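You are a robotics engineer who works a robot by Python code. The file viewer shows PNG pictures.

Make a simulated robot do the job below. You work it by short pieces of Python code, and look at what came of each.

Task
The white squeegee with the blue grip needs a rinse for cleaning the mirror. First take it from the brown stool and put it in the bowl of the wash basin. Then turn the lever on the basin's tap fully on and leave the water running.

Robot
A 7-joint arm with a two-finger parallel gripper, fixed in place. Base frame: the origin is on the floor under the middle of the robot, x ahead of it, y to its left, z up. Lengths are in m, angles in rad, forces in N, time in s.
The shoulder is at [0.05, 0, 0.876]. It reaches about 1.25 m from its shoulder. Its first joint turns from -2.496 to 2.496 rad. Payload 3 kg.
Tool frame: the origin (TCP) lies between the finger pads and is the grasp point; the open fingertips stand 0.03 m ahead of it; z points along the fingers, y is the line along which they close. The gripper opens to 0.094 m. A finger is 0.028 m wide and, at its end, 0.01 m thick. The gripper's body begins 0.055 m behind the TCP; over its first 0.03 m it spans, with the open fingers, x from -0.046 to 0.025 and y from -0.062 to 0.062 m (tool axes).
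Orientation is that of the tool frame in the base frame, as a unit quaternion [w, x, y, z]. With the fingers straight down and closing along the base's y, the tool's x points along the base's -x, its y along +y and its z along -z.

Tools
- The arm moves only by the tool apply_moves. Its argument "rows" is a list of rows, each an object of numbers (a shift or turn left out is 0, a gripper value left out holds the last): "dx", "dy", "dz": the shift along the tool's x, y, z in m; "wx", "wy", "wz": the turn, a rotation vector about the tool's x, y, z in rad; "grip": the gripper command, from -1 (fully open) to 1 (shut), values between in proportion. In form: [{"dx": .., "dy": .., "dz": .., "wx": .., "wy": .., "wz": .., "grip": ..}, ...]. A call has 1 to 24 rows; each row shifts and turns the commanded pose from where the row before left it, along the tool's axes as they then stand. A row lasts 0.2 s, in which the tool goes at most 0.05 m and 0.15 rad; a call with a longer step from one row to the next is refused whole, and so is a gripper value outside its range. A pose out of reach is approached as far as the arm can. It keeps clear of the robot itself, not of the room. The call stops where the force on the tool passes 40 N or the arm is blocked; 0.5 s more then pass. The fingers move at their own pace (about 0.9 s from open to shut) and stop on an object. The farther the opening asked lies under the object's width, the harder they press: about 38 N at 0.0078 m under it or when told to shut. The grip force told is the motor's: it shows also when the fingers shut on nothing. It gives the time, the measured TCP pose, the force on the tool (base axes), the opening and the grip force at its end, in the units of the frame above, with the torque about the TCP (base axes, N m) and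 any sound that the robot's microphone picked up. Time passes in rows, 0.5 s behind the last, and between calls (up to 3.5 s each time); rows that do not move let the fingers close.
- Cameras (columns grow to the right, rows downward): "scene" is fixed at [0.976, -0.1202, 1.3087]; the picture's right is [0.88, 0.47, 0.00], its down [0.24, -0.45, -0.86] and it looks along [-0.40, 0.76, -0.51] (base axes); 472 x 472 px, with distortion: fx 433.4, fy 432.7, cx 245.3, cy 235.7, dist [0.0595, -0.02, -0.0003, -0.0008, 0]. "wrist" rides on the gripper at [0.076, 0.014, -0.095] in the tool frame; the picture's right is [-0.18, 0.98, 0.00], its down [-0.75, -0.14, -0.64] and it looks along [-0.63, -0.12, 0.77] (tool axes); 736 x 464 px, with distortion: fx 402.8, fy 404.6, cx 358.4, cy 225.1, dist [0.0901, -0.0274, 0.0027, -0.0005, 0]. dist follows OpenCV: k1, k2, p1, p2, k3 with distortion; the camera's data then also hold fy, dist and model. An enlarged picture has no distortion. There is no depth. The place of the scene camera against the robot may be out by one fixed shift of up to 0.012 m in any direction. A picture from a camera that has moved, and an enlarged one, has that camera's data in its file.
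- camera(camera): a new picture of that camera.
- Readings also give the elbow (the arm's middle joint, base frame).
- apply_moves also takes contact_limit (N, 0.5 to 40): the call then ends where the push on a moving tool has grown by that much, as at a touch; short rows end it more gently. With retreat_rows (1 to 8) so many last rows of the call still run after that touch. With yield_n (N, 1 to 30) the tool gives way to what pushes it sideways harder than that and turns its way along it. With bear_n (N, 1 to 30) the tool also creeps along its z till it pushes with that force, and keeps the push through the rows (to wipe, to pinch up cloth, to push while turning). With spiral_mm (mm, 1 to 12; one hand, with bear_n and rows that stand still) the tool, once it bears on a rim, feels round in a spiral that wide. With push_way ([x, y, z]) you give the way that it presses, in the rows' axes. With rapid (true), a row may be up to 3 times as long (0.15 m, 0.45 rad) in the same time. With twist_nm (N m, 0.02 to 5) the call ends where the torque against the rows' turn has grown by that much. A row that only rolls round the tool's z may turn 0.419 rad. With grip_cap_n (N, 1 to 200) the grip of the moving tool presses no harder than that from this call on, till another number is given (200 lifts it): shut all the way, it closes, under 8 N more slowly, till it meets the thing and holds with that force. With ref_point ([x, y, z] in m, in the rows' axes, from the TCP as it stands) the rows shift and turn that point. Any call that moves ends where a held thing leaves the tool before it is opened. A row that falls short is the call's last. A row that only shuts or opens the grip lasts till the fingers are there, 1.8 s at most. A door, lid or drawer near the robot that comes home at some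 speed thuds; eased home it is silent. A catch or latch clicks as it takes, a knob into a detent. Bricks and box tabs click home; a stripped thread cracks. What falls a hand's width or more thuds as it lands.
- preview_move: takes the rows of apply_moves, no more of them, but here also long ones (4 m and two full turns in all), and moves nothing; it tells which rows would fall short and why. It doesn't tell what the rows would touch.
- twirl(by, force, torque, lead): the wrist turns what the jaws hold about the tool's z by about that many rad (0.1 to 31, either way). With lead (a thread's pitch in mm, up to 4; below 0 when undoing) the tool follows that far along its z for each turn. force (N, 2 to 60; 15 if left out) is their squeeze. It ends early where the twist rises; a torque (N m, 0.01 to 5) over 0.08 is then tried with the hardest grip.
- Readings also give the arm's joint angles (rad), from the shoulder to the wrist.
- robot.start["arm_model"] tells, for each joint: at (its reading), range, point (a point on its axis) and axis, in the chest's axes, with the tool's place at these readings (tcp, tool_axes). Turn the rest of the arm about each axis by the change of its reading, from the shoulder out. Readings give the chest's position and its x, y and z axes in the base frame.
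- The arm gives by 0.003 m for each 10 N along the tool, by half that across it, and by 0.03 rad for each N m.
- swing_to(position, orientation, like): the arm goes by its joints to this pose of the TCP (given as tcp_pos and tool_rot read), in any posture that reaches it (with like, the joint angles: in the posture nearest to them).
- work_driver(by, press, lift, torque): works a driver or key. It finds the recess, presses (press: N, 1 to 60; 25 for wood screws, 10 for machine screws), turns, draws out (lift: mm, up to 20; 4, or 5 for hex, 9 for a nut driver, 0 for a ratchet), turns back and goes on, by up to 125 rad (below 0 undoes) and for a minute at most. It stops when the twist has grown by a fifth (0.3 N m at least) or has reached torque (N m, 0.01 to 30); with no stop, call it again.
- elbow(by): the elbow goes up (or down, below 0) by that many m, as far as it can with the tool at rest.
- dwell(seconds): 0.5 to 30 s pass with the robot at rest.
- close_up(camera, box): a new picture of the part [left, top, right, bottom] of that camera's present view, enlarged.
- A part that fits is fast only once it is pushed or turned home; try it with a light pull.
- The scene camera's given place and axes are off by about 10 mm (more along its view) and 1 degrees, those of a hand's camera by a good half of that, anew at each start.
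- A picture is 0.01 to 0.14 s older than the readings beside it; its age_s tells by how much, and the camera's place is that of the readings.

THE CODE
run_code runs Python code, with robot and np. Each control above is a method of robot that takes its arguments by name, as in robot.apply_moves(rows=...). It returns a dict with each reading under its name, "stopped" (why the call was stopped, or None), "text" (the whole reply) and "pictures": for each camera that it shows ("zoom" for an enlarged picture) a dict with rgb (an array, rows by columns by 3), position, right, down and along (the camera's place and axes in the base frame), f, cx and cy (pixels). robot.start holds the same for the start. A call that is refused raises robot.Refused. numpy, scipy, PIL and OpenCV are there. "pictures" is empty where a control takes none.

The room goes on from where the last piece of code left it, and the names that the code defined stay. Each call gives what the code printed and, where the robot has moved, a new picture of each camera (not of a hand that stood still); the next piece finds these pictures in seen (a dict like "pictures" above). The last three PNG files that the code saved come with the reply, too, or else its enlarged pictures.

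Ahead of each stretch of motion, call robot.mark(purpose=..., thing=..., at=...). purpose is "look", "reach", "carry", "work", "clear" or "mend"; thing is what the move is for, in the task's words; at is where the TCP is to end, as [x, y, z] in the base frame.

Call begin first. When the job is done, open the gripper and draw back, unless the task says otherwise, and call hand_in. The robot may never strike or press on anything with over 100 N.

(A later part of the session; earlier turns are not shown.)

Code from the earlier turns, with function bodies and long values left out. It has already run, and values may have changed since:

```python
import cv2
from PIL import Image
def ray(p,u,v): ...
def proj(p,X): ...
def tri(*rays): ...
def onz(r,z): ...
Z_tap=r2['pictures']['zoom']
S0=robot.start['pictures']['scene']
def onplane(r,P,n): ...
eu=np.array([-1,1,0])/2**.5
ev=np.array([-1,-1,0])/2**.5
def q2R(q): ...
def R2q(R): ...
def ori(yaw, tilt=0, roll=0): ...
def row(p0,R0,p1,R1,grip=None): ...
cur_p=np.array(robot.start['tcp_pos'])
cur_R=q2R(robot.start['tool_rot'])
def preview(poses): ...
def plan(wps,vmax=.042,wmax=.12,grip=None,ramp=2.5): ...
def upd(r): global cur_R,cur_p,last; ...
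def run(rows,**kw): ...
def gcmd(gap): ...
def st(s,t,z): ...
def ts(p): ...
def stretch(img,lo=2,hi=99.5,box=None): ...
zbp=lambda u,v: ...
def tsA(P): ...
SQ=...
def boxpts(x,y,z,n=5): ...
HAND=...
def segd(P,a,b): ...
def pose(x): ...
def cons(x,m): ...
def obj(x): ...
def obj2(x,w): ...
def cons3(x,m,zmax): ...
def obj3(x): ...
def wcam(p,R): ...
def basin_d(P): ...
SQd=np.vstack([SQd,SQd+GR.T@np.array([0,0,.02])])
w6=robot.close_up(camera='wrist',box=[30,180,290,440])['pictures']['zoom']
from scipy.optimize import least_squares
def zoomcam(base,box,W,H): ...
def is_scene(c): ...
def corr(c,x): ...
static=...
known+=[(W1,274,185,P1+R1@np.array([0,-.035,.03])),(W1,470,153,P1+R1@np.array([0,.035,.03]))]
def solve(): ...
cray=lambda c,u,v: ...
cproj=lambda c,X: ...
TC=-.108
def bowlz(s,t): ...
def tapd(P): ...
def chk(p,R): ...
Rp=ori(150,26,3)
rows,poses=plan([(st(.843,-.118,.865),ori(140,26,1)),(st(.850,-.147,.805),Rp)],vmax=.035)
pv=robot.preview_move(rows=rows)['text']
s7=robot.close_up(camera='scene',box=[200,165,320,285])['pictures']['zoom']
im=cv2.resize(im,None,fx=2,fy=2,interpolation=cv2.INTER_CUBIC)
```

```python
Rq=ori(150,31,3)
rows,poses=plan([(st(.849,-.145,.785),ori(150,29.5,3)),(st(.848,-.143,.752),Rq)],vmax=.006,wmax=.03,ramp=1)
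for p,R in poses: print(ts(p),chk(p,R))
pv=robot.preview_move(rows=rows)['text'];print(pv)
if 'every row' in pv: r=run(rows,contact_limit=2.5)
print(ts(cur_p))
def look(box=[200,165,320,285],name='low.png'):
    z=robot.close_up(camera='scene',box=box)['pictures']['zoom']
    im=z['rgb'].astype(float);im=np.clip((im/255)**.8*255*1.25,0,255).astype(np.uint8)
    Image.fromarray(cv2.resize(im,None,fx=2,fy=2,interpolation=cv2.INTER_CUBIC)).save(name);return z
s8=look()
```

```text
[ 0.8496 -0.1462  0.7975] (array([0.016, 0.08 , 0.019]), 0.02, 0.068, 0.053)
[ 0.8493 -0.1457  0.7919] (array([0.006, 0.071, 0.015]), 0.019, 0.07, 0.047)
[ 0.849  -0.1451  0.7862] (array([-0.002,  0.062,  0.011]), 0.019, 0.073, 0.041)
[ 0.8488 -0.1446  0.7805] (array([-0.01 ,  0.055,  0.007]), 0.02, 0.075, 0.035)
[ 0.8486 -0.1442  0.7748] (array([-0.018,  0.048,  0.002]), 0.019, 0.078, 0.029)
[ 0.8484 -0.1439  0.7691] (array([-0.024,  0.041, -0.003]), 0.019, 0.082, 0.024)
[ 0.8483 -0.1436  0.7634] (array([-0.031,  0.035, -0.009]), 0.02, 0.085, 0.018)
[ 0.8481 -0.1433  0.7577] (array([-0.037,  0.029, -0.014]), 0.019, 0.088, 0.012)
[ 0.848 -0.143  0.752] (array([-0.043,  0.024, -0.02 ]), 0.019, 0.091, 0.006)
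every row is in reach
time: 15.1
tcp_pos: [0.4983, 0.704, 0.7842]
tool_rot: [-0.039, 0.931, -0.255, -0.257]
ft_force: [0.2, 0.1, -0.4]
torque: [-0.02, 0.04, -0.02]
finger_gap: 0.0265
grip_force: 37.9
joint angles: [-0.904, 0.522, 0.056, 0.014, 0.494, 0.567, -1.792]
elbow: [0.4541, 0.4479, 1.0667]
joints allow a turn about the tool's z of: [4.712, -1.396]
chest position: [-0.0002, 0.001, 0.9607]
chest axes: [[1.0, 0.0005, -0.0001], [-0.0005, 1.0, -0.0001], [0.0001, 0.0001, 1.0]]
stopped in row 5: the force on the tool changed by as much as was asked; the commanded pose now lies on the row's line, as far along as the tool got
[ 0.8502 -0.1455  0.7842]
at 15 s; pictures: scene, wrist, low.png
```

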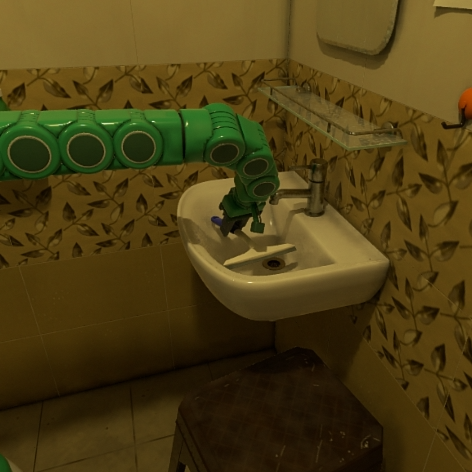

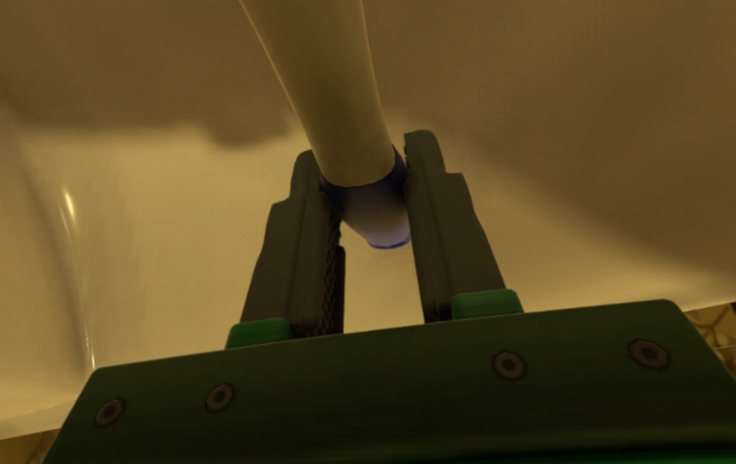

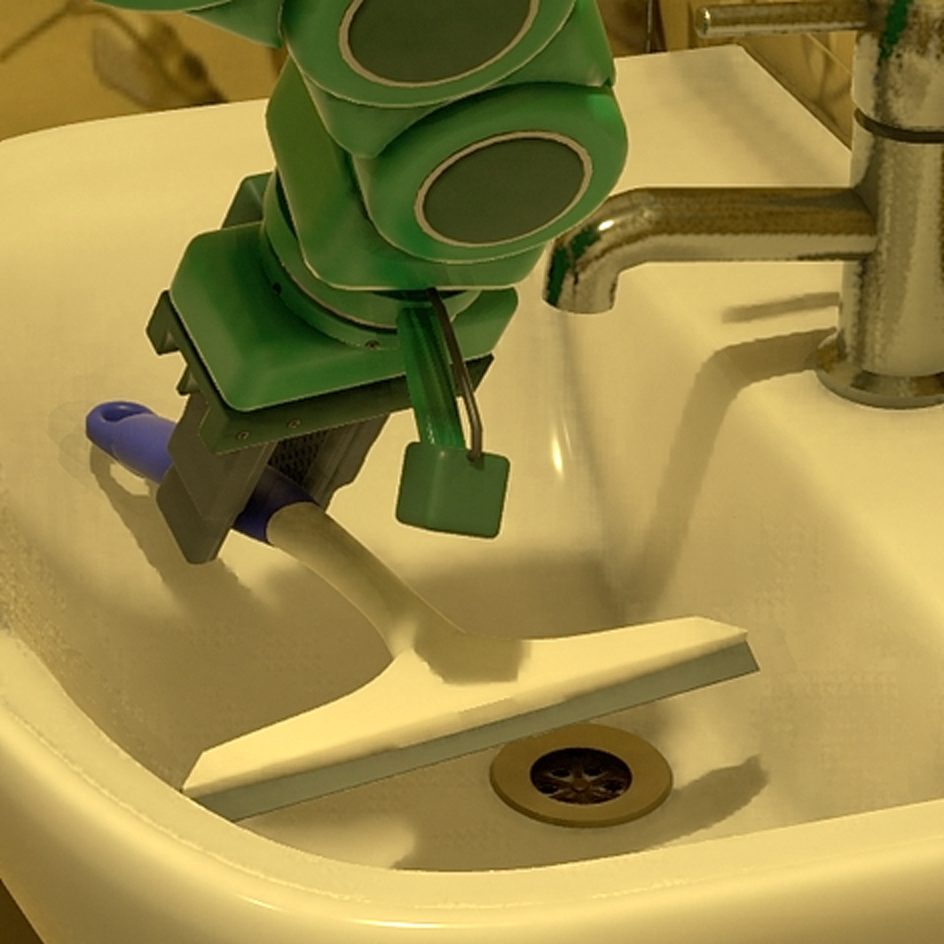

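```python
rows,poses=plan([(cur_p+np.array([0,0,-.016]),cur_R)],vmax=.004,ramp=1,grip=1)
r=run(rows,contact_limit=4,grip_cap_n=4)
print(ts(cur_p));s9=look()
```

```text
time: 16.9
tcp_pos: [0.4989, 0.7036, 0.7694]
tool_rot: [-0.041, 0.931, -0.255, -0.259]
ft_force: [1.3, 0.5, 0.0]
torque: [0.01, -0.01, 0.08]
finger_gap: 0.0275
grip_force: 4.3
joint angles: [-0.899, 0.529, 0.052, 0.014, 0.501, 0.562, -1.799]
elbow: [0.4526, 0.4466, 1.0576]
joints allow a turn about the tool's z of: [4.712, -1.396]
chest position: [-0.0002, 0.001, 0.9607]
chest axes: [[1.0, 0.0005, -0.0001], [-0.0005, 1.0, -0.0001], [0.0001, 0.0001, 1.0]]
stopped in row 5: the force on the tool changed by as much as was asked; the commanded pose now lies on the row's line, as far along as the tool got
[ 0.8503 -0.1447  0.7694]
at 17 s; pictures: scene, wrist, low.png
```

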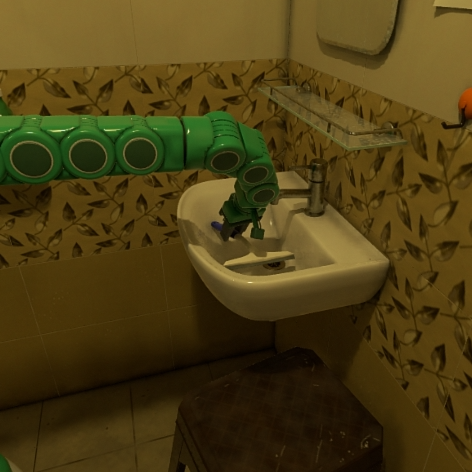

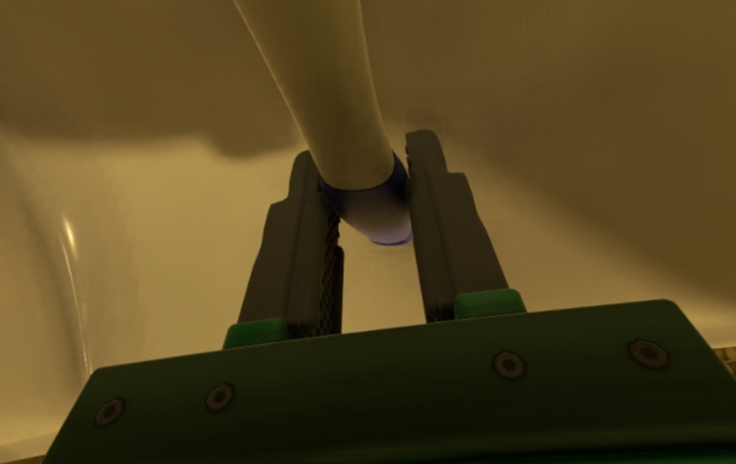

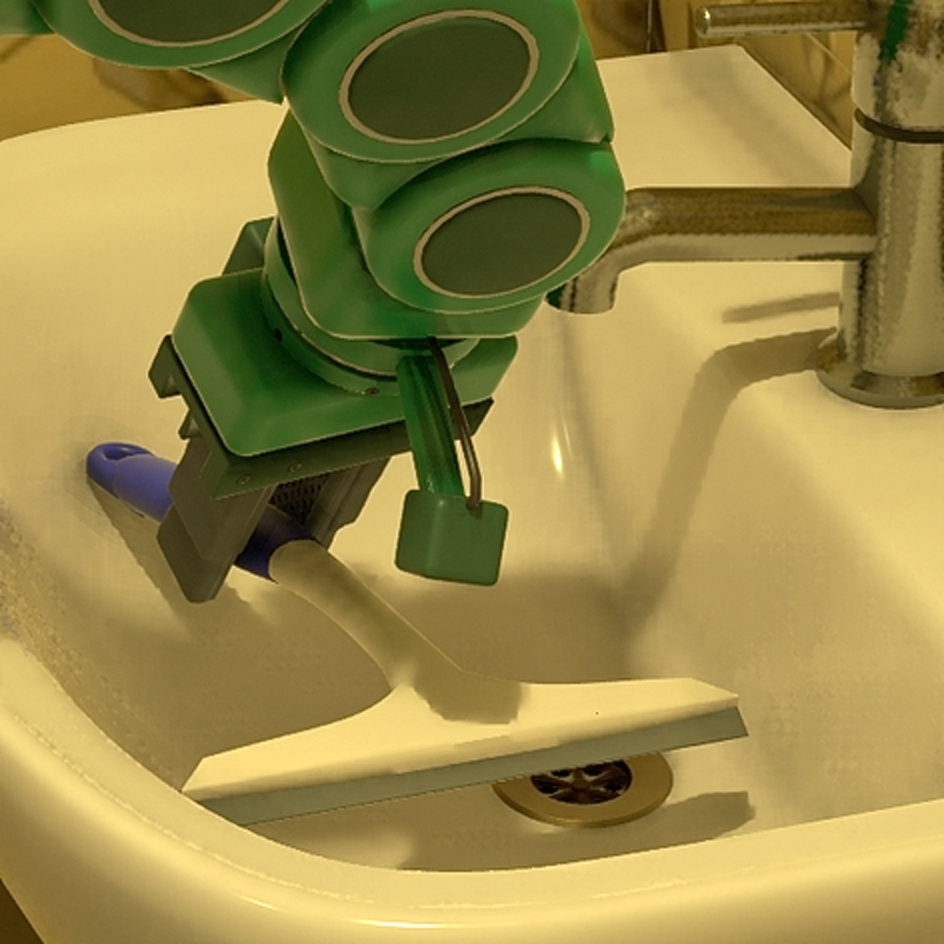

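```python
robot.mark(purpose='clear',thing='white squeegee with the blue grip',at=[float(x) for x in st(.85,-.14,.86)])
r=run([{'grip':gcmd(.042)},{'grip':gcmd(.042)}],grip_cap_n=200)
print(ts(cur_p));s10=look()
```

```text
time: 17.6
tcp_pos: [0.4973, 0.7033, 0.77]
tool_rot: [-0.041, 0.931, -0.255, -0.259]
ft_force: [-0.4, -0.2, 0.1]
mean force: [0.16, 0.15, -0.25]
torque: [-0.02, 0.02, 0.01]
finger_gap: 0.0426
grip_force: 0.1
joint angles: [-0.897, 0.525, 0.051, 0.017, 0.499, 0.559, -1.801]
elbow: [0.4539, 0.447, 1.0606]
joints allow a turn about the tool's z of: [4.712, -1.396]
chest position: [-0.0002, 0.001, 0.9607]
chest axes: [[1.0, 0.0005, -0.0001], [-0.0005, 1.0, -0.0001], [0.0001, 0.0001, 1.0]]
[ 0.849  -0.1457  0.77  ]
at 18 s; pictures: scene, wrist, low.png
```

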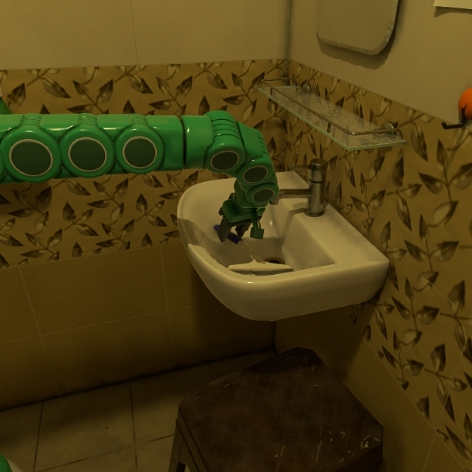

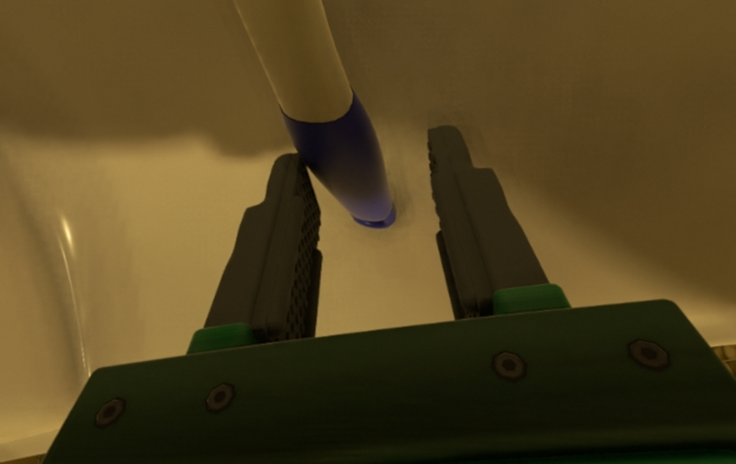

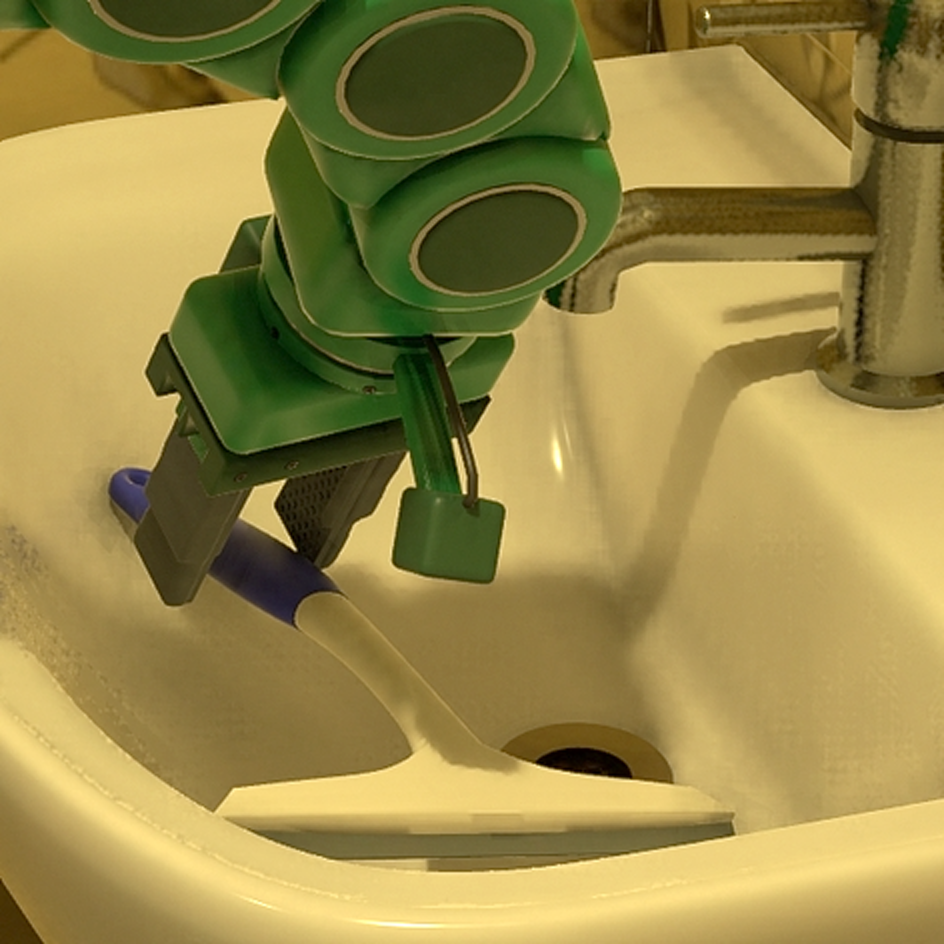

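```python
for t_ in (-.105,-.112):
  for k,uv in [('captop',(323,99)),('gap',(316,187)),('levroot',(285,126)),('levtip',(184,130))]:
    print(t_,k,ts(onplane(cray(Z_tap,*uv),st(0,t_,0),eu)))
Xs=onplane(cray(S0,405,141),st(1.108,0,0),ev);print('shelf',ts(Xs),ts(onz(cray(S0,347,149),Xs[2])),ts(onz(cray(S0,256,84),Xs[2])))
def shelfd(P):
    A=tsA(P);ds=np.maximum(.98-A[:,0],0);dz=np.maximum(np.maximum(1.04-A[:,2],A[:,2]-1.09),0);return np.hypot(ds,dz)
Rt=ori(45,62)
preT=st(.925,-.111,.962)
rows,poses=plan([(st(.850,-.146,.83),ori(143,30,1)),(st(.866,-.135,.915),ori(100,38)),(preT,Rt)],vmax=.035,wmax=.125,grip=gcmd(.042))
for p,R in poses: print(ts(p),chk(p,R)[1::2],round(shelfd(HAND@R.T+p).min(),3))
print(len(rows),robot.preview_move(rows=rows)['text'])
```

```text
-0.105 captop [ 1.0493 -0.105   0.9465]
-0.105 gap [ 1.05   -0.105   0.8989]
-0.105 levroot [ 1.0297 -0.105   0.9343]
-0.105 levtip [ 0.9753 -0.105   0.9382]
-0.112 captop [ 1.0528 -0.112   0.9436]
-0.112 gap [ 1.0535 -0.112   0.8956]
-0.112 levroot [ 1.0331 -0.112   0.9313]
-0.112 levtip [ 0.9782 -0.112   0.9352]
shelf [1.108  0.1156 1.0586] [0.9867 0.1238 1.0586] [ 0.9994 -0.4374  1.0586]
[ 0.8491 -0.1458  0.7839] (0.021, 0.039) 0.065
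[ 0.8496 -0.146   0.8116] (0.025, 0.066) 0.062
[ 0.8506 -0.1458  0.8461] (0.041, 0.102) 0.075
[ 0.8522 -0.1446  0.8713] (0.052, 0.128) 0.09
[ 0.8542 -0.143   0.8871] (0.056, 0.146) 0.097
[ 0.8566 -0.1412  0.8977] (0.054, 0.16) 0.096
[ 0.8595 -0.1391  0.9052] (0.052, 0.162) 0.098
[ 0.8629 -0.1368  0.9111] (0.05, 0.153) 0.101
[ 0.8671 -0.1344  0.9163] (0.048, 0.145) 0.103
[ 0.8721 -0.1318  0.9216] (0.045, 0.139) 0.1
[ 0.8778 -0.1291  0.927 ] (0.043, 0.134) 0.097
[ 0.8843 -0.1264  0.9325] (0.042, 0.132) 0.094
[ 0.8914 -0.1235  0.9381] (0.041, 0.132) 0.091
[ 0.8989 -0.1206  0.9438] (0.036, 0.138) 0.089
[ 0.9068 -0.1176  0.9495] (0.033, 0.137) 0.087
[ 0.915  -0.1146  0.9552] (0.033, 0.145) 0.084
[ 0.9217 -0.1122  0.9597] (0.029, 0.157) 0.083
[ 0.925 -0.111  0.962] (0.026, 0.163) 0.082
18 every row is in reach
at 18 s; pictures: scene, wrist
```

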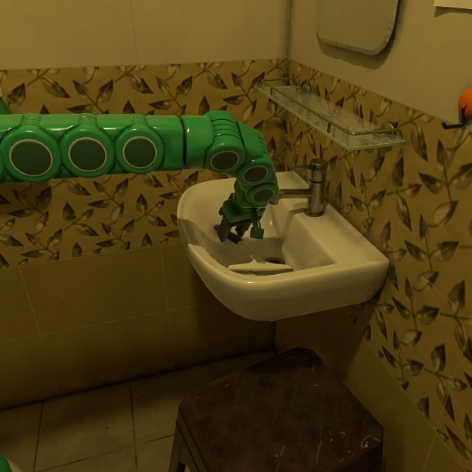

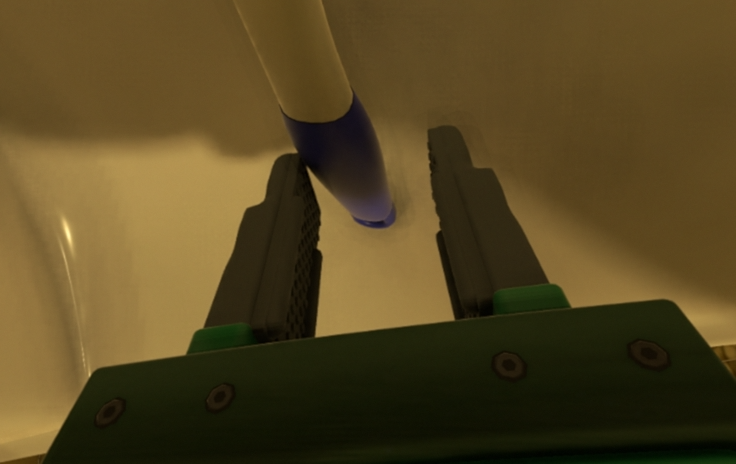

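```python
robot.mark(purpose='reach',thing="lever on the basin's tap",at=[float(x) for x in st(.975,-.111,.94)])
r=run(rows)
W4=seen['wrist'];S4=seen['scene'];P4,R4=cur_p.copy(),cur_R.copy()
print(ts(cur_p))
```

```text
time: 22.2
tcp_pos: [0.574, 0.7332, 0.9617]
tool_rot: [0.476, -0.328, 0.793, 0.194]
ft_force: [-0.8, -0.8, 0.0]
torque: [0.01, -0.02, -0.01]
finger_gap: 0.0426
grip_force: 0.0
joint angles: [-1.522, 0.278, 0.464, 0.305, 0.693, -0.12, -1.192]
elbow: [0.327, 0.3811, 1.2215]
joints allow a turn about the tool's z of: [0.349, -2.618]
chest position: [-0.0003, 0.001, 0.9607]
chest axes: [[1.0, 0.0005, -0.0001], [-0.0005, 1.0, -0.0001], [0.0001, 0.0001, 1.0]]
[ 0.9243 -0.1126  0.9617]
at 22 s; pictures: scene, wrist
```

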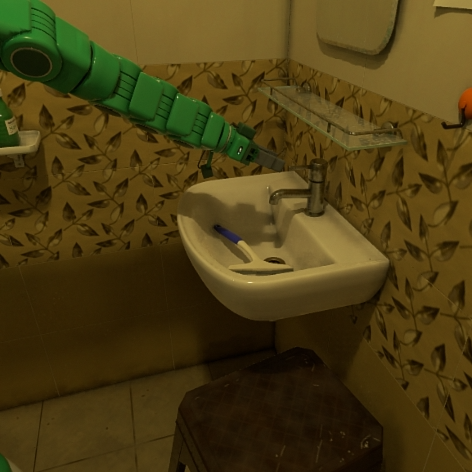

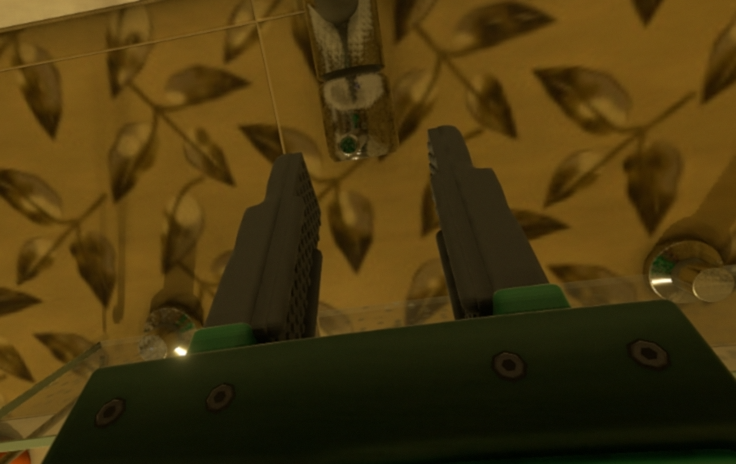

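```python
w8=robot.close_up(camera='wrist',box=[250,40,470,200])['pictures']['zoom']
s11=robot.close_up(camera='scene',box=[245,135,335,225])['pictures']['zoom']
```

```text
at 22 s; pictures: 077_zoom.png, 078_zoom.png
```

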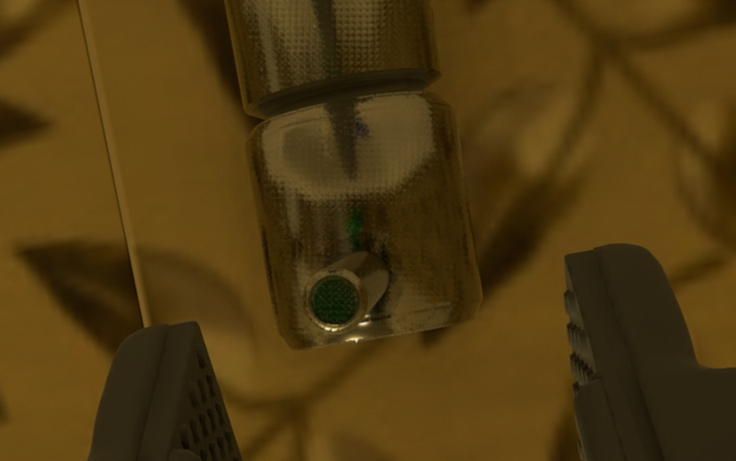

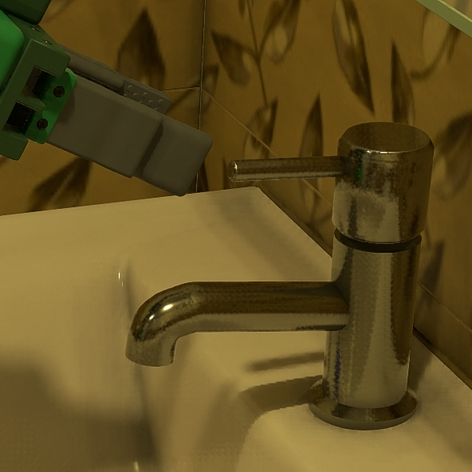

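```python
static['levtip']=[(s11,232,171),(w8,334,299)]
static['levroot']=[(s11,340,166),(w8,364,277)]
static['captop']=[(s11,386,137),(w8,383,322)]
static['gap']=[(Z_tap,316,187),(w6,229,290),(w8,347,92)]
known.append((w8,172,386,P4+R4@np.array([0,-.0213,.03]))) if False else None
known+=[(s11,199,166,P4+R4@np.array([0,-.028,.03]))]
known+=[(W4,312,180,P4+R4@np.array([0,-.0213,.03])),(W4,430,158,P4+R4@np.array([0,.0213,.03]))]
cal=solve()
print('rod dia',58/w8['f']*np.linalg.norm(w8['position']-st(.978,-.111,.935)))
for sy in(-1,1):
  for x in (-.011,.011):
    print(sy,x,cproj(w8,P4+R4@np.array([x,sy*.0213,.03])),cproj(s11,P4+R4@np.array([x,sy*.028,.03])))
```

```text
cal [-0.1257 -0.0773  0.5683  0.0016  0.2633  0.4358  0.022  -0.2957  0.3789
  0.5698  0.383   0.1319] rms 30.822792146446805
mark [0.3504 0.5702 1.826 ] raw [0.9423 0.286  0.486 ]
mark2 [0.0549 0.8456 2.4244] raw [0.9731 0.2797 0.4847]
scr end [0.6013 0.3012 1.2132] raw [0.8469 0.2706 0.4851]
scr2 [0.6595 0.2067 1.0263] raw [0.8933 0.3216 0.4859]
dot [0.6883 0.1419 0.9128] raw [0.8217 0.2883 0.4864]
junc [-0.744   2.4654  4.7487] raw [0.8638 0.202  0.5157]
drain [ 0.8573 -0.1014  0.7947] raw [ 0.9554 -0.113   0.6583]
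outlet [0.7239 0.1337 1.0119] raw [ 0.9573 -0.1304  0.8318]
base [0.7571 0.1188 0.9844] raw [ 1.0653 -0.1192  0.795 ]
shadow [ 0.8566 -0.0318  0.8472] raw [ 1.0043 -0.2068  0.654 ]
gap [0.4383 0.422  1.2302] raw [ 1.055  -0.1089  0.8946]
corner [-2.7279  3.2363  4.6995] raw [1.0086 0.1114 0.7982]
levtip [0.8177 0.045  0.9628] raw [ 0.9825 -0.1054  0.9337]
levroot [0.8226 0.0584 0.9639] raw [ 1.035  -0.1054  0.9302]
captop [0.819  0.0696 0.9703] raw [ 1.057  -0.1062  0.9404]
rod dia 0.00851577756442119
-1 -0.011 [ 16.5276 115.2514] [ 215.4342 -232.529 ]
-1 0.011 [ 31.5486 195.3091] [ 198.2522 -115.2579]
1 -0.011 [-144.6601  126.6981] [  21.4975 -242.4974]
1 0.011 [-126.9214  210.4302] [   7.8929 -134.5697]
at 22 s; pictures: none, as the robot has not moved
```

```python
def solve():
    names=list(static)
    X0=np.array([tri(*[ray(*o) for o in static[n]])[0] for n in names])
    def res(v):
        x=v[:12];X=X0+v[12:].reshape(-1,3);r=[]
        for n,Xi in zip(names,X):
            for c,u,w in static[n]: r+=list((proj(corr(c,x),Xi)-[u,w])/c['f']/.003)
        for c,u,w,Xi in known: r+=list((proj(corr(c,x),Xi)-[u,w])/c['f']/(.003 if is_scene(c) else np.array([.006,.02])))
        r+=list(x/np.array([.006,.006,.01,.01,.01,.01,.0035,.0035,.005,.006,.006,.006]))
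        return np.array(r)
    o=least_squares(res,np.zeros(12+X0.size),x_scale=.003,diff_step=None)
    print('cal',o.x[:12],'rms',np.sqrt((o.fun**2).mean()))
    out={}
    for n,Xi,Xo in zip(names,X0+o.x[12:].reshape(-1,3),X0): print(n,ts(Xi),'raw',ts(Xo));out[n]=Xi
    return o.x[:12],out
cal,PT=solve()
for sy in(-1,1):
  for x in (-.011,.011):
    print(sy,x,cproj(w8,P4+R4@np.array([x,sy*.0213,.03])),cproj(s11,P4+R4@np.array([x,sy*.028,.03])))
```

```text
cal [-0.0097 -0.0067 -0.0456  0.0417  0.0186 -0.0932 -0.0349  0.1215  0.0056
  0.078   0.0346  0.092 ] rms 8.48910171809455
mark [0.9675 0.314  0.5777] raw [0.9423 0.286  0.486 ]
mark2 [0.9977 0.3073 0.576 ] raw [0.9731 0.2797 0.4847]
scr end [0.8722 0.2997 0.594 ] raw [0.8469 0.2706 0.4851]
scr2 [0.9176 0.3493 0.5771] raw [0.8933 0.3216 0.4859]
dot [0.8581 0.3083 0.5578] raw [0.8217 0.2883 0.4864]
junc [0.8809 0.2424 0.6311] raw [0.8638 0.202  0.5157]
drain [ 0.9955 -0.1556  0.7012] raw [ 0.9554 -0.113   0.6583]
outlet [ 0.989  -0.1411  0.9254] raw [ 0.9573 -0.1304  0.8318]
base [ 1.0832 -0.1299  0.882 ] raw [ 1.0653 -0.1192  0.795 ]
shadow [ 1.036  -0.2397  0.7128] raw [ 1.0043 -0.2068  0.654 ]
gap [ 1.0116 -0.0776  0.9991] raw [ 1.055  -0.1089  0.8946]
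corner [1.0009 0.1766 0.9259] raw [1.0086 0.1114 0.7982]
levtip [ 0.9587 -0.0674  1.0386] raw [ 0.9825 -0.1054  0.9337]
levroot [ 1.0112 -0.0713  1.0322] raw [ 1.035  -0.1054  0.9302]
captop [ 1.0312 -0.0725  1.0405] raw [ 1.057  -0.1062  0.9404]
-1 -0.011 [ 353.1331 -346.3919] [192.6206 280.776 ]
-1 0.011 [ 310.5933 -561.6278] [165.6785 320.9083]
1 -0.011 [ 665.4475 -440.2552] [153.2932 235.2329]
1 0.011 [ 649.6478 -668.3078] [127.7526 273.8823]
at 22 s; pictures: none, as the robot has not moved
```

```python
for c,u,w,Xi in known: print(is_scene(c),(u,w),proj(c,Xi),ts(Xi))
print(P4,cur_p,W4['position'],w8['position'])
```

```text
True (205, 227) [196.3903 213.    ] [ 0.8091 -0.0454  0.8767]
True (268, 227) [257.9477 213.0239] [ 0.8444 -0.0346  0.8766]
False (274, 185) [266.3763 186.8349] [0.8372 0.2467 0.5777]
False (470, 153) [457.467  155.8673] [0.8412 0.1768 0.578 ]
True (199, 166) [182.744 155.03 ] [ 0.9507 -0.0844  0.9477]
False (312, 180) [-41845290.6988  93444892.5452] [ 0.9507 -0.0911  0.9476]
False (430, 158) [ 21892.8026 -49448.7943] [ 0.9509 -0.1337  0.9474]
[0.574  0.7332 0.9617] [0.574  0.7332 0.9617] [0.5886 0.6369 0.8136] [0.4788 0.6599 0.9385]
at 22 s; pictures: none, as the robot has not moved
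```

```python
W4=robot.camera(camera='wrist')['pictures']['wrist'];print(W4['position'])
known=known[:5]+[(W4,312,180,P4+R4@np.array([0,-.0213,.03])),(W4,430,158,P4+R4@np.array([0,.0213,.03]))]
cal,PT=solve()
for sy in(-1,1):
  for x in (-.011,.011):
    print(sy,x,cproj(w8,P4+R4@np.array([x,sy*.0213,.03])),cproj(s11,P4+R4@np.array([x,sy*.028,.03])))
```

```text
[0.4788 0.6599 0.9385]
cal [ 0.0001 -0.0044 -0.003   0.0012 -0.006  -0.0058 -0.0047  0.0003 -0.0002
  0.0044  0.0031  0.0017] rms 0.5263449007509428
mark [0.9381 0.2844 0.4891] raw [0.9423 0.286  0.486 ]
mark2 [0.9688 0.2781 0.4876] raw [0.9731 0.2797 0.4847]
scr end [0.8433 0.2689 0.4898] raw [0.8469 0.2706 0.4851]
scr2 [0.8887 0.32   0.4893] raw [0.8933 0.3216 0.4859]
dot [0.8187 0.2856 0.4909] raw [0.8217 0.2883 0.4864]
junc [0.8573 0.2027 0.5204] raw [0.8638 0.202  0.5157]
drain [ 0.9432 -0.0966  0.6796] raw [ 0.9554 -0.113   0.6583]
outlet [ 0.9411 -0.1074  0.8475] raw [ 0.9573 -0.1304  0.8318]
base [ 1.0509 -0.1067  0.8072] raw [ 1.0653 -0.1192  0.795 ]
shadow [ 0.9845 -0.1778  0.6818] raw [ 1.0043 -0.2068  0.654 ]
gap [ 1.0456 -0.105   0.8978] raw [ 1.055  -0.1089  0.8946]
corner [1.0017 0.111  0.8062] raw [1.0086 0.1114 0.7982]
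levtip [ 0.9749 -0.104   0.9369] raw [ 0.9825 -0.1054  0.9337]
levroot [ 1.0272 -0.1042  0.9336] raw [ 1.035  -0.1054  0.9302]
captop [ 1.0493 -0.1048  0.9427] raw [ 1.057  -0.1062  0.9404]
-1 -0.011 [246.9538 473.3223] [210.0459 147.5501]
-1 0.011 [201.6794 327.9354] [185.443  192.4904]
1 -0.011 [573.1433 423.236 ] [165.4215 104.3948]
1 0.011 [559.2476 267.5256] [142.2393 147.6182]
at 22 s; pictures: none, as the robot has not moved
```

```python
Rt=ori(45,75)
L=st(.988,-.1045,.9352)
GT=L-Rt[:,2]*.014
rows,poses=plan([(GT,Rt)],vmax=.022,wmax=.09,ramp=2,grip=gcmd(.032))
print(len(rows),ts(GT))
pv=robot.preview_move(rows=rows+[row(GT,Rt,GT+st(.03,0,.035),Rt)])['text'];print(pv)
robot.mark(purpose='reach',thing="lever on the basin's tap",at=[float(x) for x in GT])
if 'every row' in pv: r=run(rows)
print(ts(cur_p))
w9=robot.close_up(camera='wrist',box=[250,80,470,240])['pictures']['zoom']
s12=robot.close_up(camera='scene',box=[255,135,345,225])['pictures']['zoom']
```

```text
4 [ 0.9745 -0.1045  0.9388]
every row is in reach
time: 24.1
tcp_pos: [0.6167, 0.7647, 0.9393]
tool_rot: [0.564, -0.304, 0.732, 0.234]
ft_force: [-0.6, 0.4, -0.1]
torque: [0.0, 0.0, 0.0]
finger_gap: 0.0315
grip_force: 0.1
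joint angles: [-1.578, 0.353, 0.492, 0.258, -0.019, -0.147, -0.422]
elbow: [0.3292, 0.4159, 1.1498]
joints allow a turn about the tool's z of: [3.316, -0.349]
chest position: [-0.0003, 0.001, 0.9607]
chest axes: [[1.0, 0.0005, -0.0001], [-0.0005, 1.0, -0.0001], [0.0001, 0.0001, 1.0]]
[ 0.9768 -0.1047  0.9393]
at 24 s; pictures: scene, wrist, 082_zoom.png, 083_zoom.png
```

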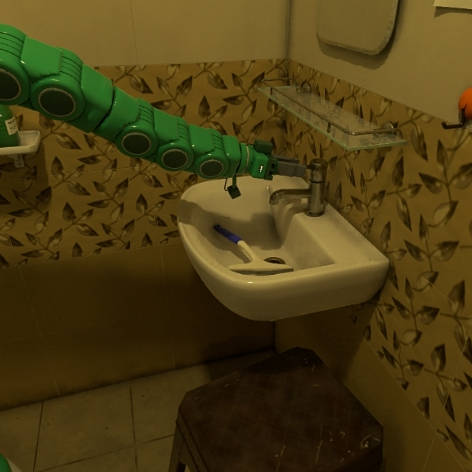

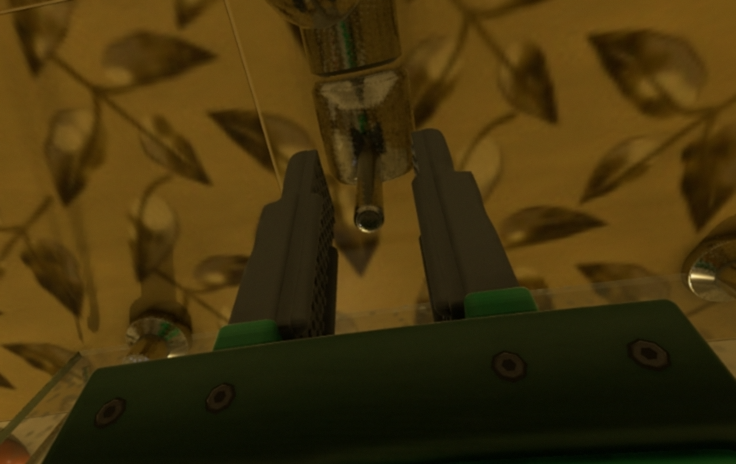

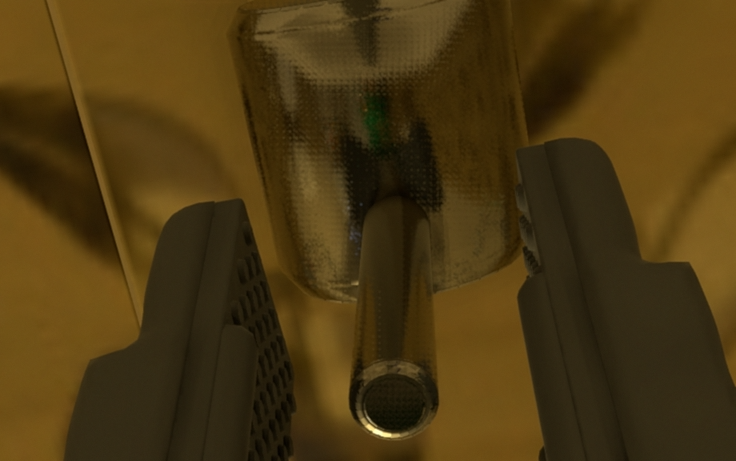

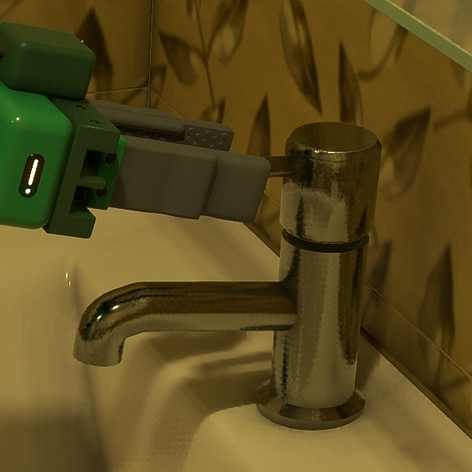

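```python
robot.mark(purpose='work',thing="lever on the basin's tap",at=[float(x) for x in cur_p+st(.022,0,.028)])
r=run([{'grip':1}],grip_cap_n=10)
PL0=cur_p.copy();RL0=cur_R.copy()
rows,poses=plan([(cur_p+st(.0048,0,.010),cur_R)],vmax=.003,ramp=1,grip=1)
r=run(rows,contact_limit=8)
print(ts(cur_p))
w10=robot.close_up(camera='wrist',box=[250,40,470,240])['pictures']['zoom']
s13=robot.close_up(camera='scene',box=[255,135,345,225])['pictures']['zoom']
```

```text
time: 26.1
tcp_pos: [0.6171, 0.7645, 0.9391]
tool_rot: [0.565, -0.302, 0.732, 0.232]
ft_force: [4.2, 5.9, 0.5]
mean force: [0.07, -0.36, 0.02]
torque: [-0.02, 0.02, -0.06]
finger_gap: 0.0093
grip_force: 15.8
joint angles: [-1.583, 0.353, 0.494, 0.257, -0.007, -0.147, -0.433]
elbow: [0.3242, 0.4179, 1.1518]
joints allow a turn about the tool's z of: [3.316, -0.349]
chest position: [-0.0002, 0.0011, 0.9607]
chest axes: [[1.0, 0.0005, -0.0002], [-0.0005, 1.0, -0.0003], [0.0002, 0.0003, 1.0]]
time: 26.8
tcp_pos: [0.617, 0.7644, 0.9391]
tool_rot: [0.565, -0.302, 0.732, 0.232]
ft_force: [6.7, 9.2, 0.7]
torque: [0.05, -0.03, 0.15]
finger_gap: 0.0093
grip_force: 16.4
joint angles: [-1.585, 0.353, 0.496, 0.257, -0.003, -0.147, -0.436]
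elbow: [0.3267, 0.4187, 1.1525]
joints allow a turn about the tool's z of: [3.316, -0.524]
chest position: [-0.0002, 0.0011, 0.9607]
chest axes: [[1.0, 0.0005, -0.0002], [-0.0005, 1.0, -0.0003], [0.0002, 0.0003, 1.0]]
stopped in row 1: the force on the tool changed by as much as was asked; the commanded pose now lies on the row's line, as far along as the tool got
[ 0.9768 -0.1042  0.9391]
at 27 s; pictures: scene, wrist, 087_zoom.png, 088_zoom.png
```

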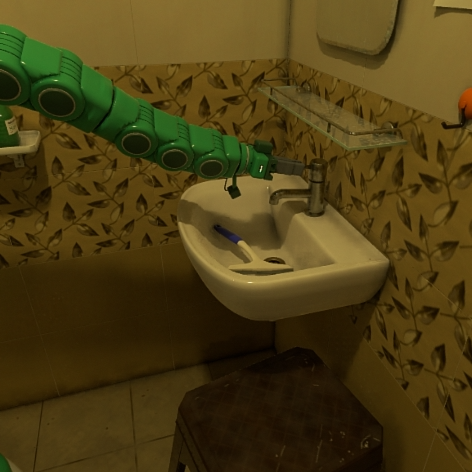

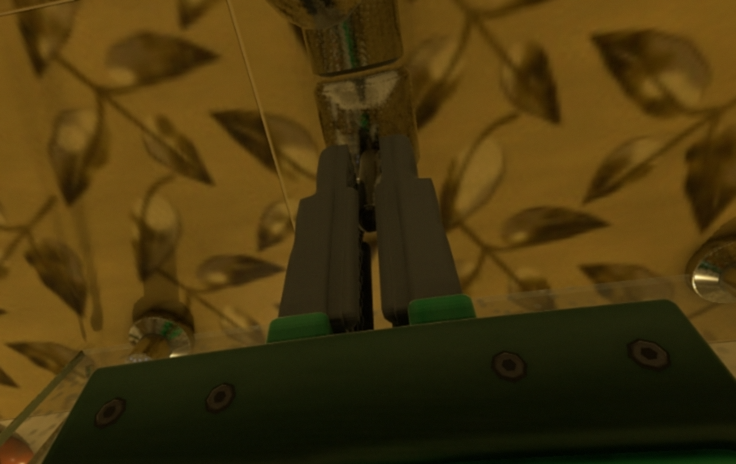

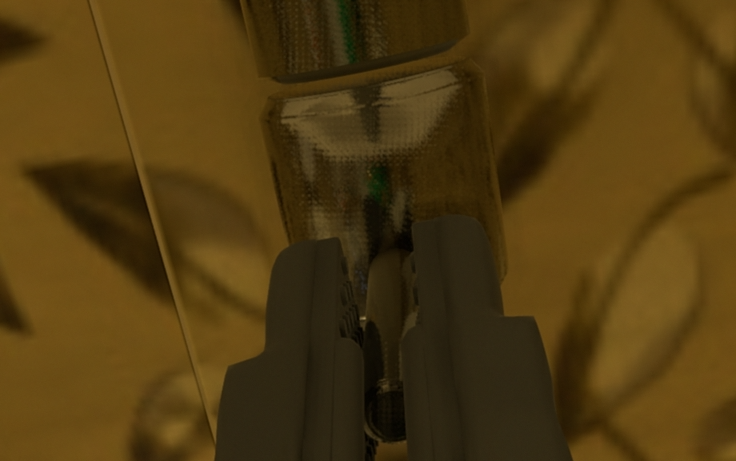

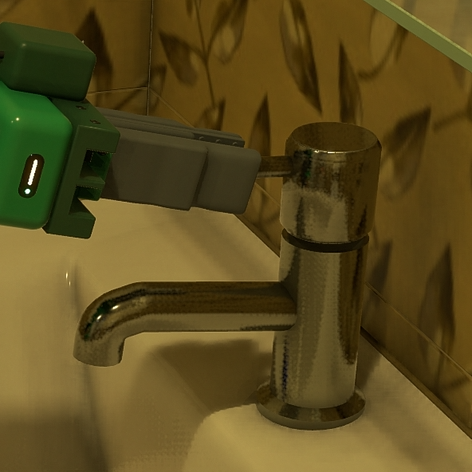

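```python
r=run([row(cur_p,cur_R,cur_p+st(.0026,0,.0005),cur_R,1),{'grip':1},{'grip':1},{'grip':1}],grip_cap_n=10)
F=lambda r,k='ft_force':ts(np.array(r[k]))
print(ts(cur_p),F(r))
```

```text
time: 27.6
tcp_pos: [0.6179, 0.7641, 0.9385]
tool_rot: [0.564, -0.302, 0.733, 0.232]
ft_force: [8.9, 10.5, -0.1]
mean force: [-1.84, -3.11, 0.37]
torque: [-0.02, 0.0, 0.05]
finger_gap: 0.0093
grip_force: 15.9
joint angles: [-1.587, 0.354, 0.494, 0.253, 0.002, -0.143, -0.436]
elbow: [0.3246, 0.4186, 1.1515]
joints allow a turn about the tool's z of: [3.316, -0.349]
chest position: [-0.0002, 0.0011, 0.9607]
chest axes: [[1.0, 0.0005, -0.0002], [-0.0005, 1.0, -0.0002], [0.0002, 0.0002, 1.0]]
[ 0.9772 -0.1034  0.9385] [13.7179 -1.1314 -0.1   ]
at 28 s; pictures: scene, wrist
```

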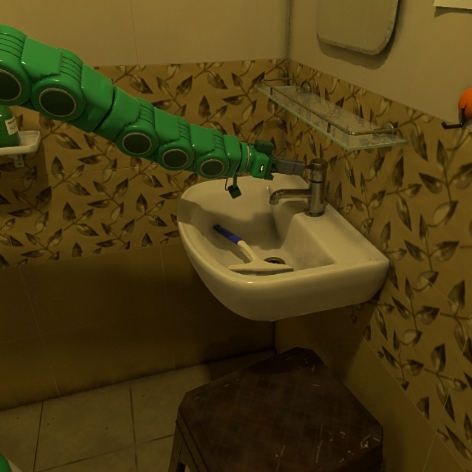

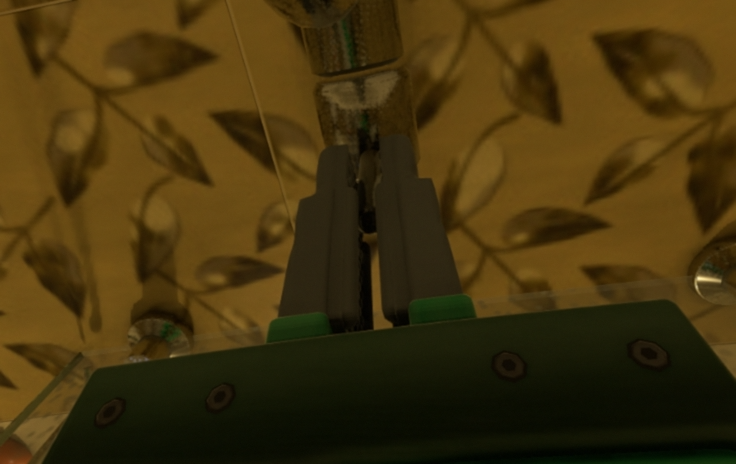

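```python
d=st(.0012,0,.0025)
rows=[row(cur_p,cur_R,cur_p+d,cur_R,1)]*2+[{'grip':1}]*3
r=run(rows,grip_cap_n=6)
print(ts(cur_p),F(r),F(r,'mean force'))
w11=robot.close_up(camera='wrist',box=[250,40,470,240])['pictures']['zoom']
s14=robot.close_up(camera='scene',box=[255,135,345,225])['pictures']['zoom']
```

```text
time: 28.7
tcp_pos: [0.6197, 0.7664, 0.9403]
tool_rot: [0.562, -0.301, 0.735, 0.231]
ft_force: [-6.0, -6.2, -6.6]
mean force: [-1.36, -2.22, -10.15]
torque: [-0.1, 0.13, -0.05]
finger_gap: 0.0094
grip_force: 16.5
joint angles: [-1.585, 0.354, 0.492, 0.251, 0.007, -0.14, -0.436]
elbow: [0.3251, 0.4159, 1.1518]
joints allow a turn about the tool's z of: [3.316, -0.349]
chest position: [-0.0002, 0.0011, 0.9607]
chest axes: [[1.0, 0.0005, -0.0001], [-0.0005, 1.0, -0.0003], [0.0001, 0.0003, 1.0]]
[ 0.9801 -0.1037  0.9403] [-8.6267  0.1414 -6.6   ] [ -2.5314   0.6081 -10.15  ]
at 29 s; pictures: scene, wrist, 093_zoom.png, 094_zoom.png
```

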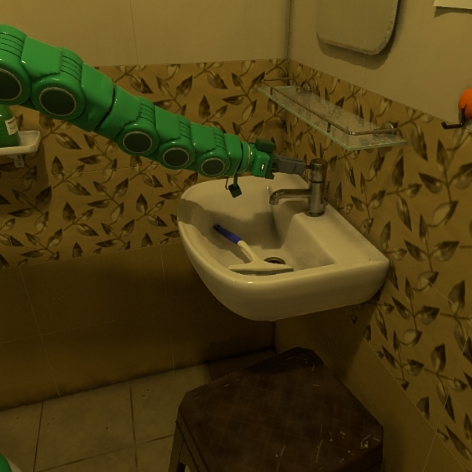

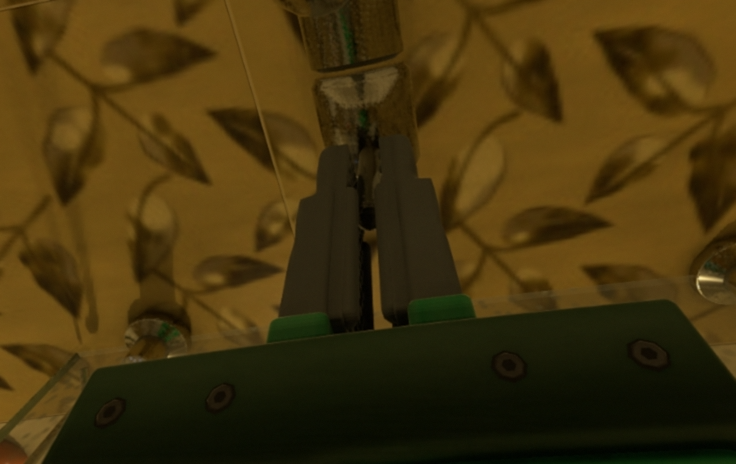

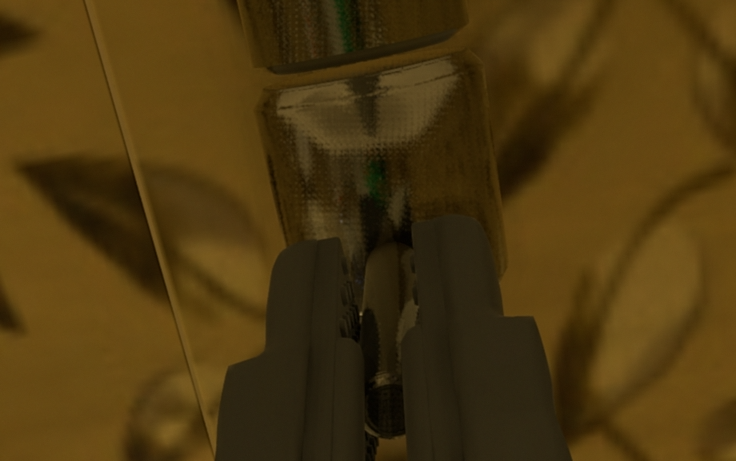

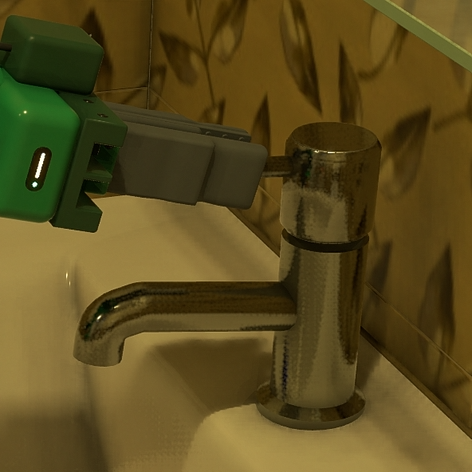

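```python
g=gcmd(.032)
rows=[row(cur_p,cur_R,cur_p+st(-.002,0,-.005),cur_R,g),{'grip':g},row(cur_p,cur_R,cur_p+st(-.012,.007,0),cur_R,g)]
r=run(rows,grip_cap_n=200);print(ts(cur_p),F(r))
rows,poses=plan([(cur_p+st(.001,.016,0),cur_R)],vmax=.003,ramp=1,grip=g)
r=run(rows,contact_limit=7)
print(ts(cur_p),F(r))
w12=robot.close_up(camera='wrist',box=[250,40,470,240])['pictures']['zoom']
s15=robot.close_up(camera='scene',box=[255,135,345,225])['pictures']['zoom']
```

```text
time: 30.5
tcp_pos: [0.6164, 0.7511, 0.9397]
tool_rot: [0.562, -0.303, 0.734, 0.232]
ft_force: [-0.1, -0.5, -0.2]
torque: [0.0, 0.0, -0.03]
finger_gap: 0.0321
grip_force: 0.1
joint angles: [-1.566, 0.337, 0.504, 0.274, -0.023, -0.157, -0.466]
elbow: [0.3317, 0.4036, 1.159]
joints allow a turn about the tool's z of: [3.316, -1.222]
chest position: [-0.0003, 0.001, 0.9607]
chest axes: [[1.0, 0.0005, -0.0001], [-0.0005, 1.0, -0.0001], [0.0001, 0.0001, 1.0]]
[ 0.967  -0.0952  0.9397] [-0.4243  0.2828 -0.2   ]
time: 31.9
tcp_pos: [0.6197, 0.7495, 0.9378]
tool_rot: [0.562, -0.304, 0.733, 0.232]
ft_force: [-2.4, 2.1, -0.1]
torque: [0.0, 0.03, 0.0]
finger_gap: 0.0325
grip_force: 0.6
joint angles: [-1.55, 0.337, 0.499, 0.278, -0.045, -0.159, -0.449]
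elbow: [0.3378, 0.3995, 1.1577]
joints allow a turn about the tool's z of: [3.316, -1.571]
chest position: [-0.0003, 0.001, 0.9607]
chest axes: [[1.0, 0.0005, 0.0], [-0.0005, 1.0, -0.0001], [0.0, 0.0001, 1.0]]
stopped in row 5: the force on the tool changed by as much as was asked; the commanded pose now lies on the row's line, as far along as the tool got
[ 0.9682 -0.0918  0.9378] [-0.2121 -3.182  -0.1   ]
at 32 s; pictures: scene, wrist, 098_zoom.png, 099_zoom.png
```

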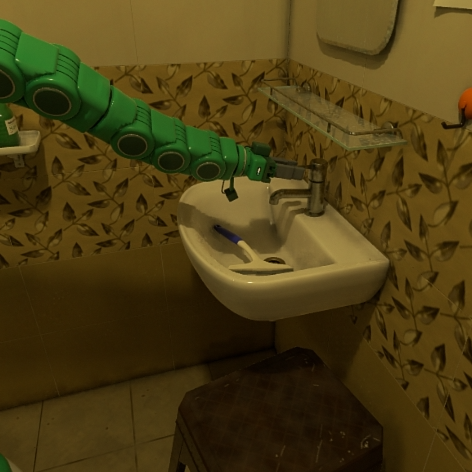

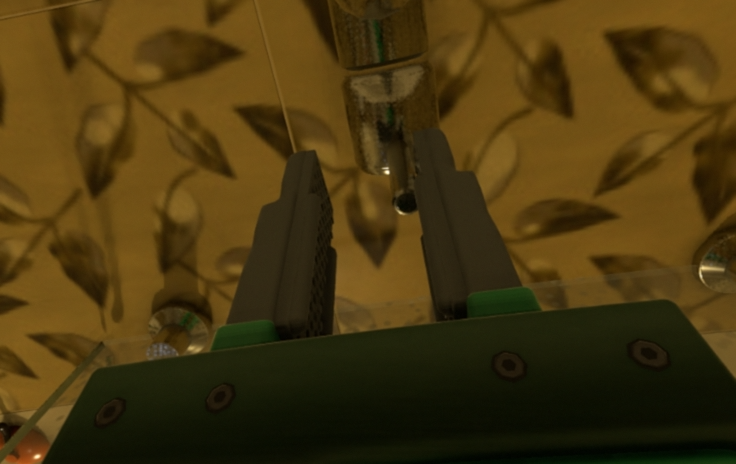

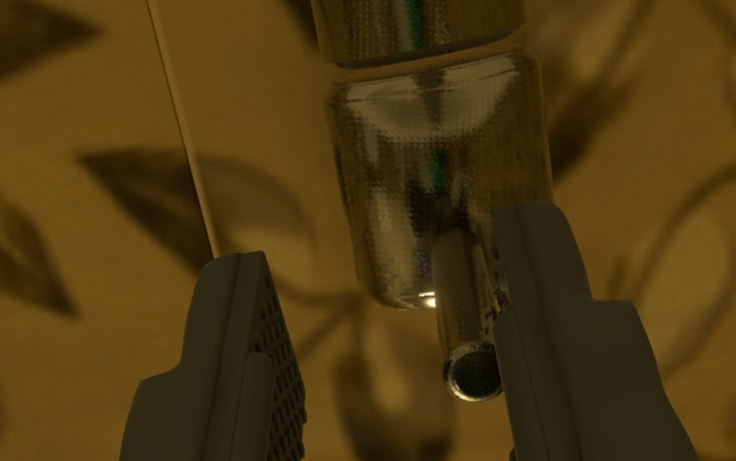

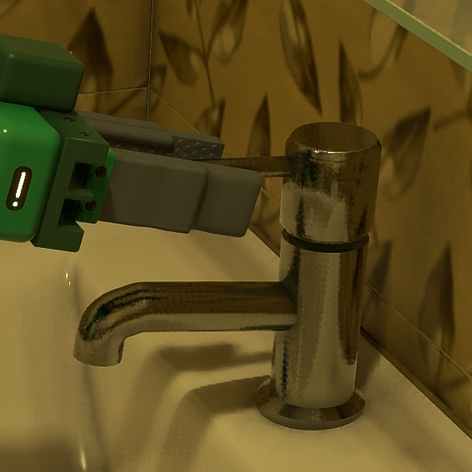

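```python
rows=[row(cur_p,cur_R,cur_p+st(0,-.006,0),cur_R,g)]*3+[row(cur_p,cur_R,cur_p+st(0,-.003,0),cur_R,g)]*2+[row(cur_p,cur_R,cur_p+st(.0004,-.003,0),cur_R,g)]*4
r=run(rows,contact_limit=7)
print(ts(cur_p),F(r))
w13=robot.close_up(camera='wrist',box=[250,40,470,240])['pictures']['zoom']
s16=robot.close_up(camera='scene',box=[255,135,345,225])['pictures']['zoom']
```

```text
time: 34.2
tcp_pos: [0.5949, 0.7739, 0.9387]
tool_rot: [0.562, -0.304, 0.734, 0.232]
ft_force: [2.0, -0.8, -0.4]
torque: [0.03, 0.01, -0.04]
finger_gap: 0.0326
grip_force: 0.8
joint angles: [-1.597, 0.347, 0.485, 0.265, 0.07, -0.157, -0.501]
elbow: [0.3145, 0.4211, 1.1556]
joints allow a turn about the tool's z of: [3.491, -2.443]
chest position: [-0.0002, 0.001, 0.9607]
chest axes: [[1.0, 0.0005, -0.0001], [-0.0005, 1.0, -0.0001], [0.0001, 0.0001, 1.0]]
[ 0.9679 -0.1266  0.9387] [ 0.8485  1.9799 -0.4   ]
at 35 s; pictures: scene, wrist, 102_zoom.png, 103_zoom.png
```

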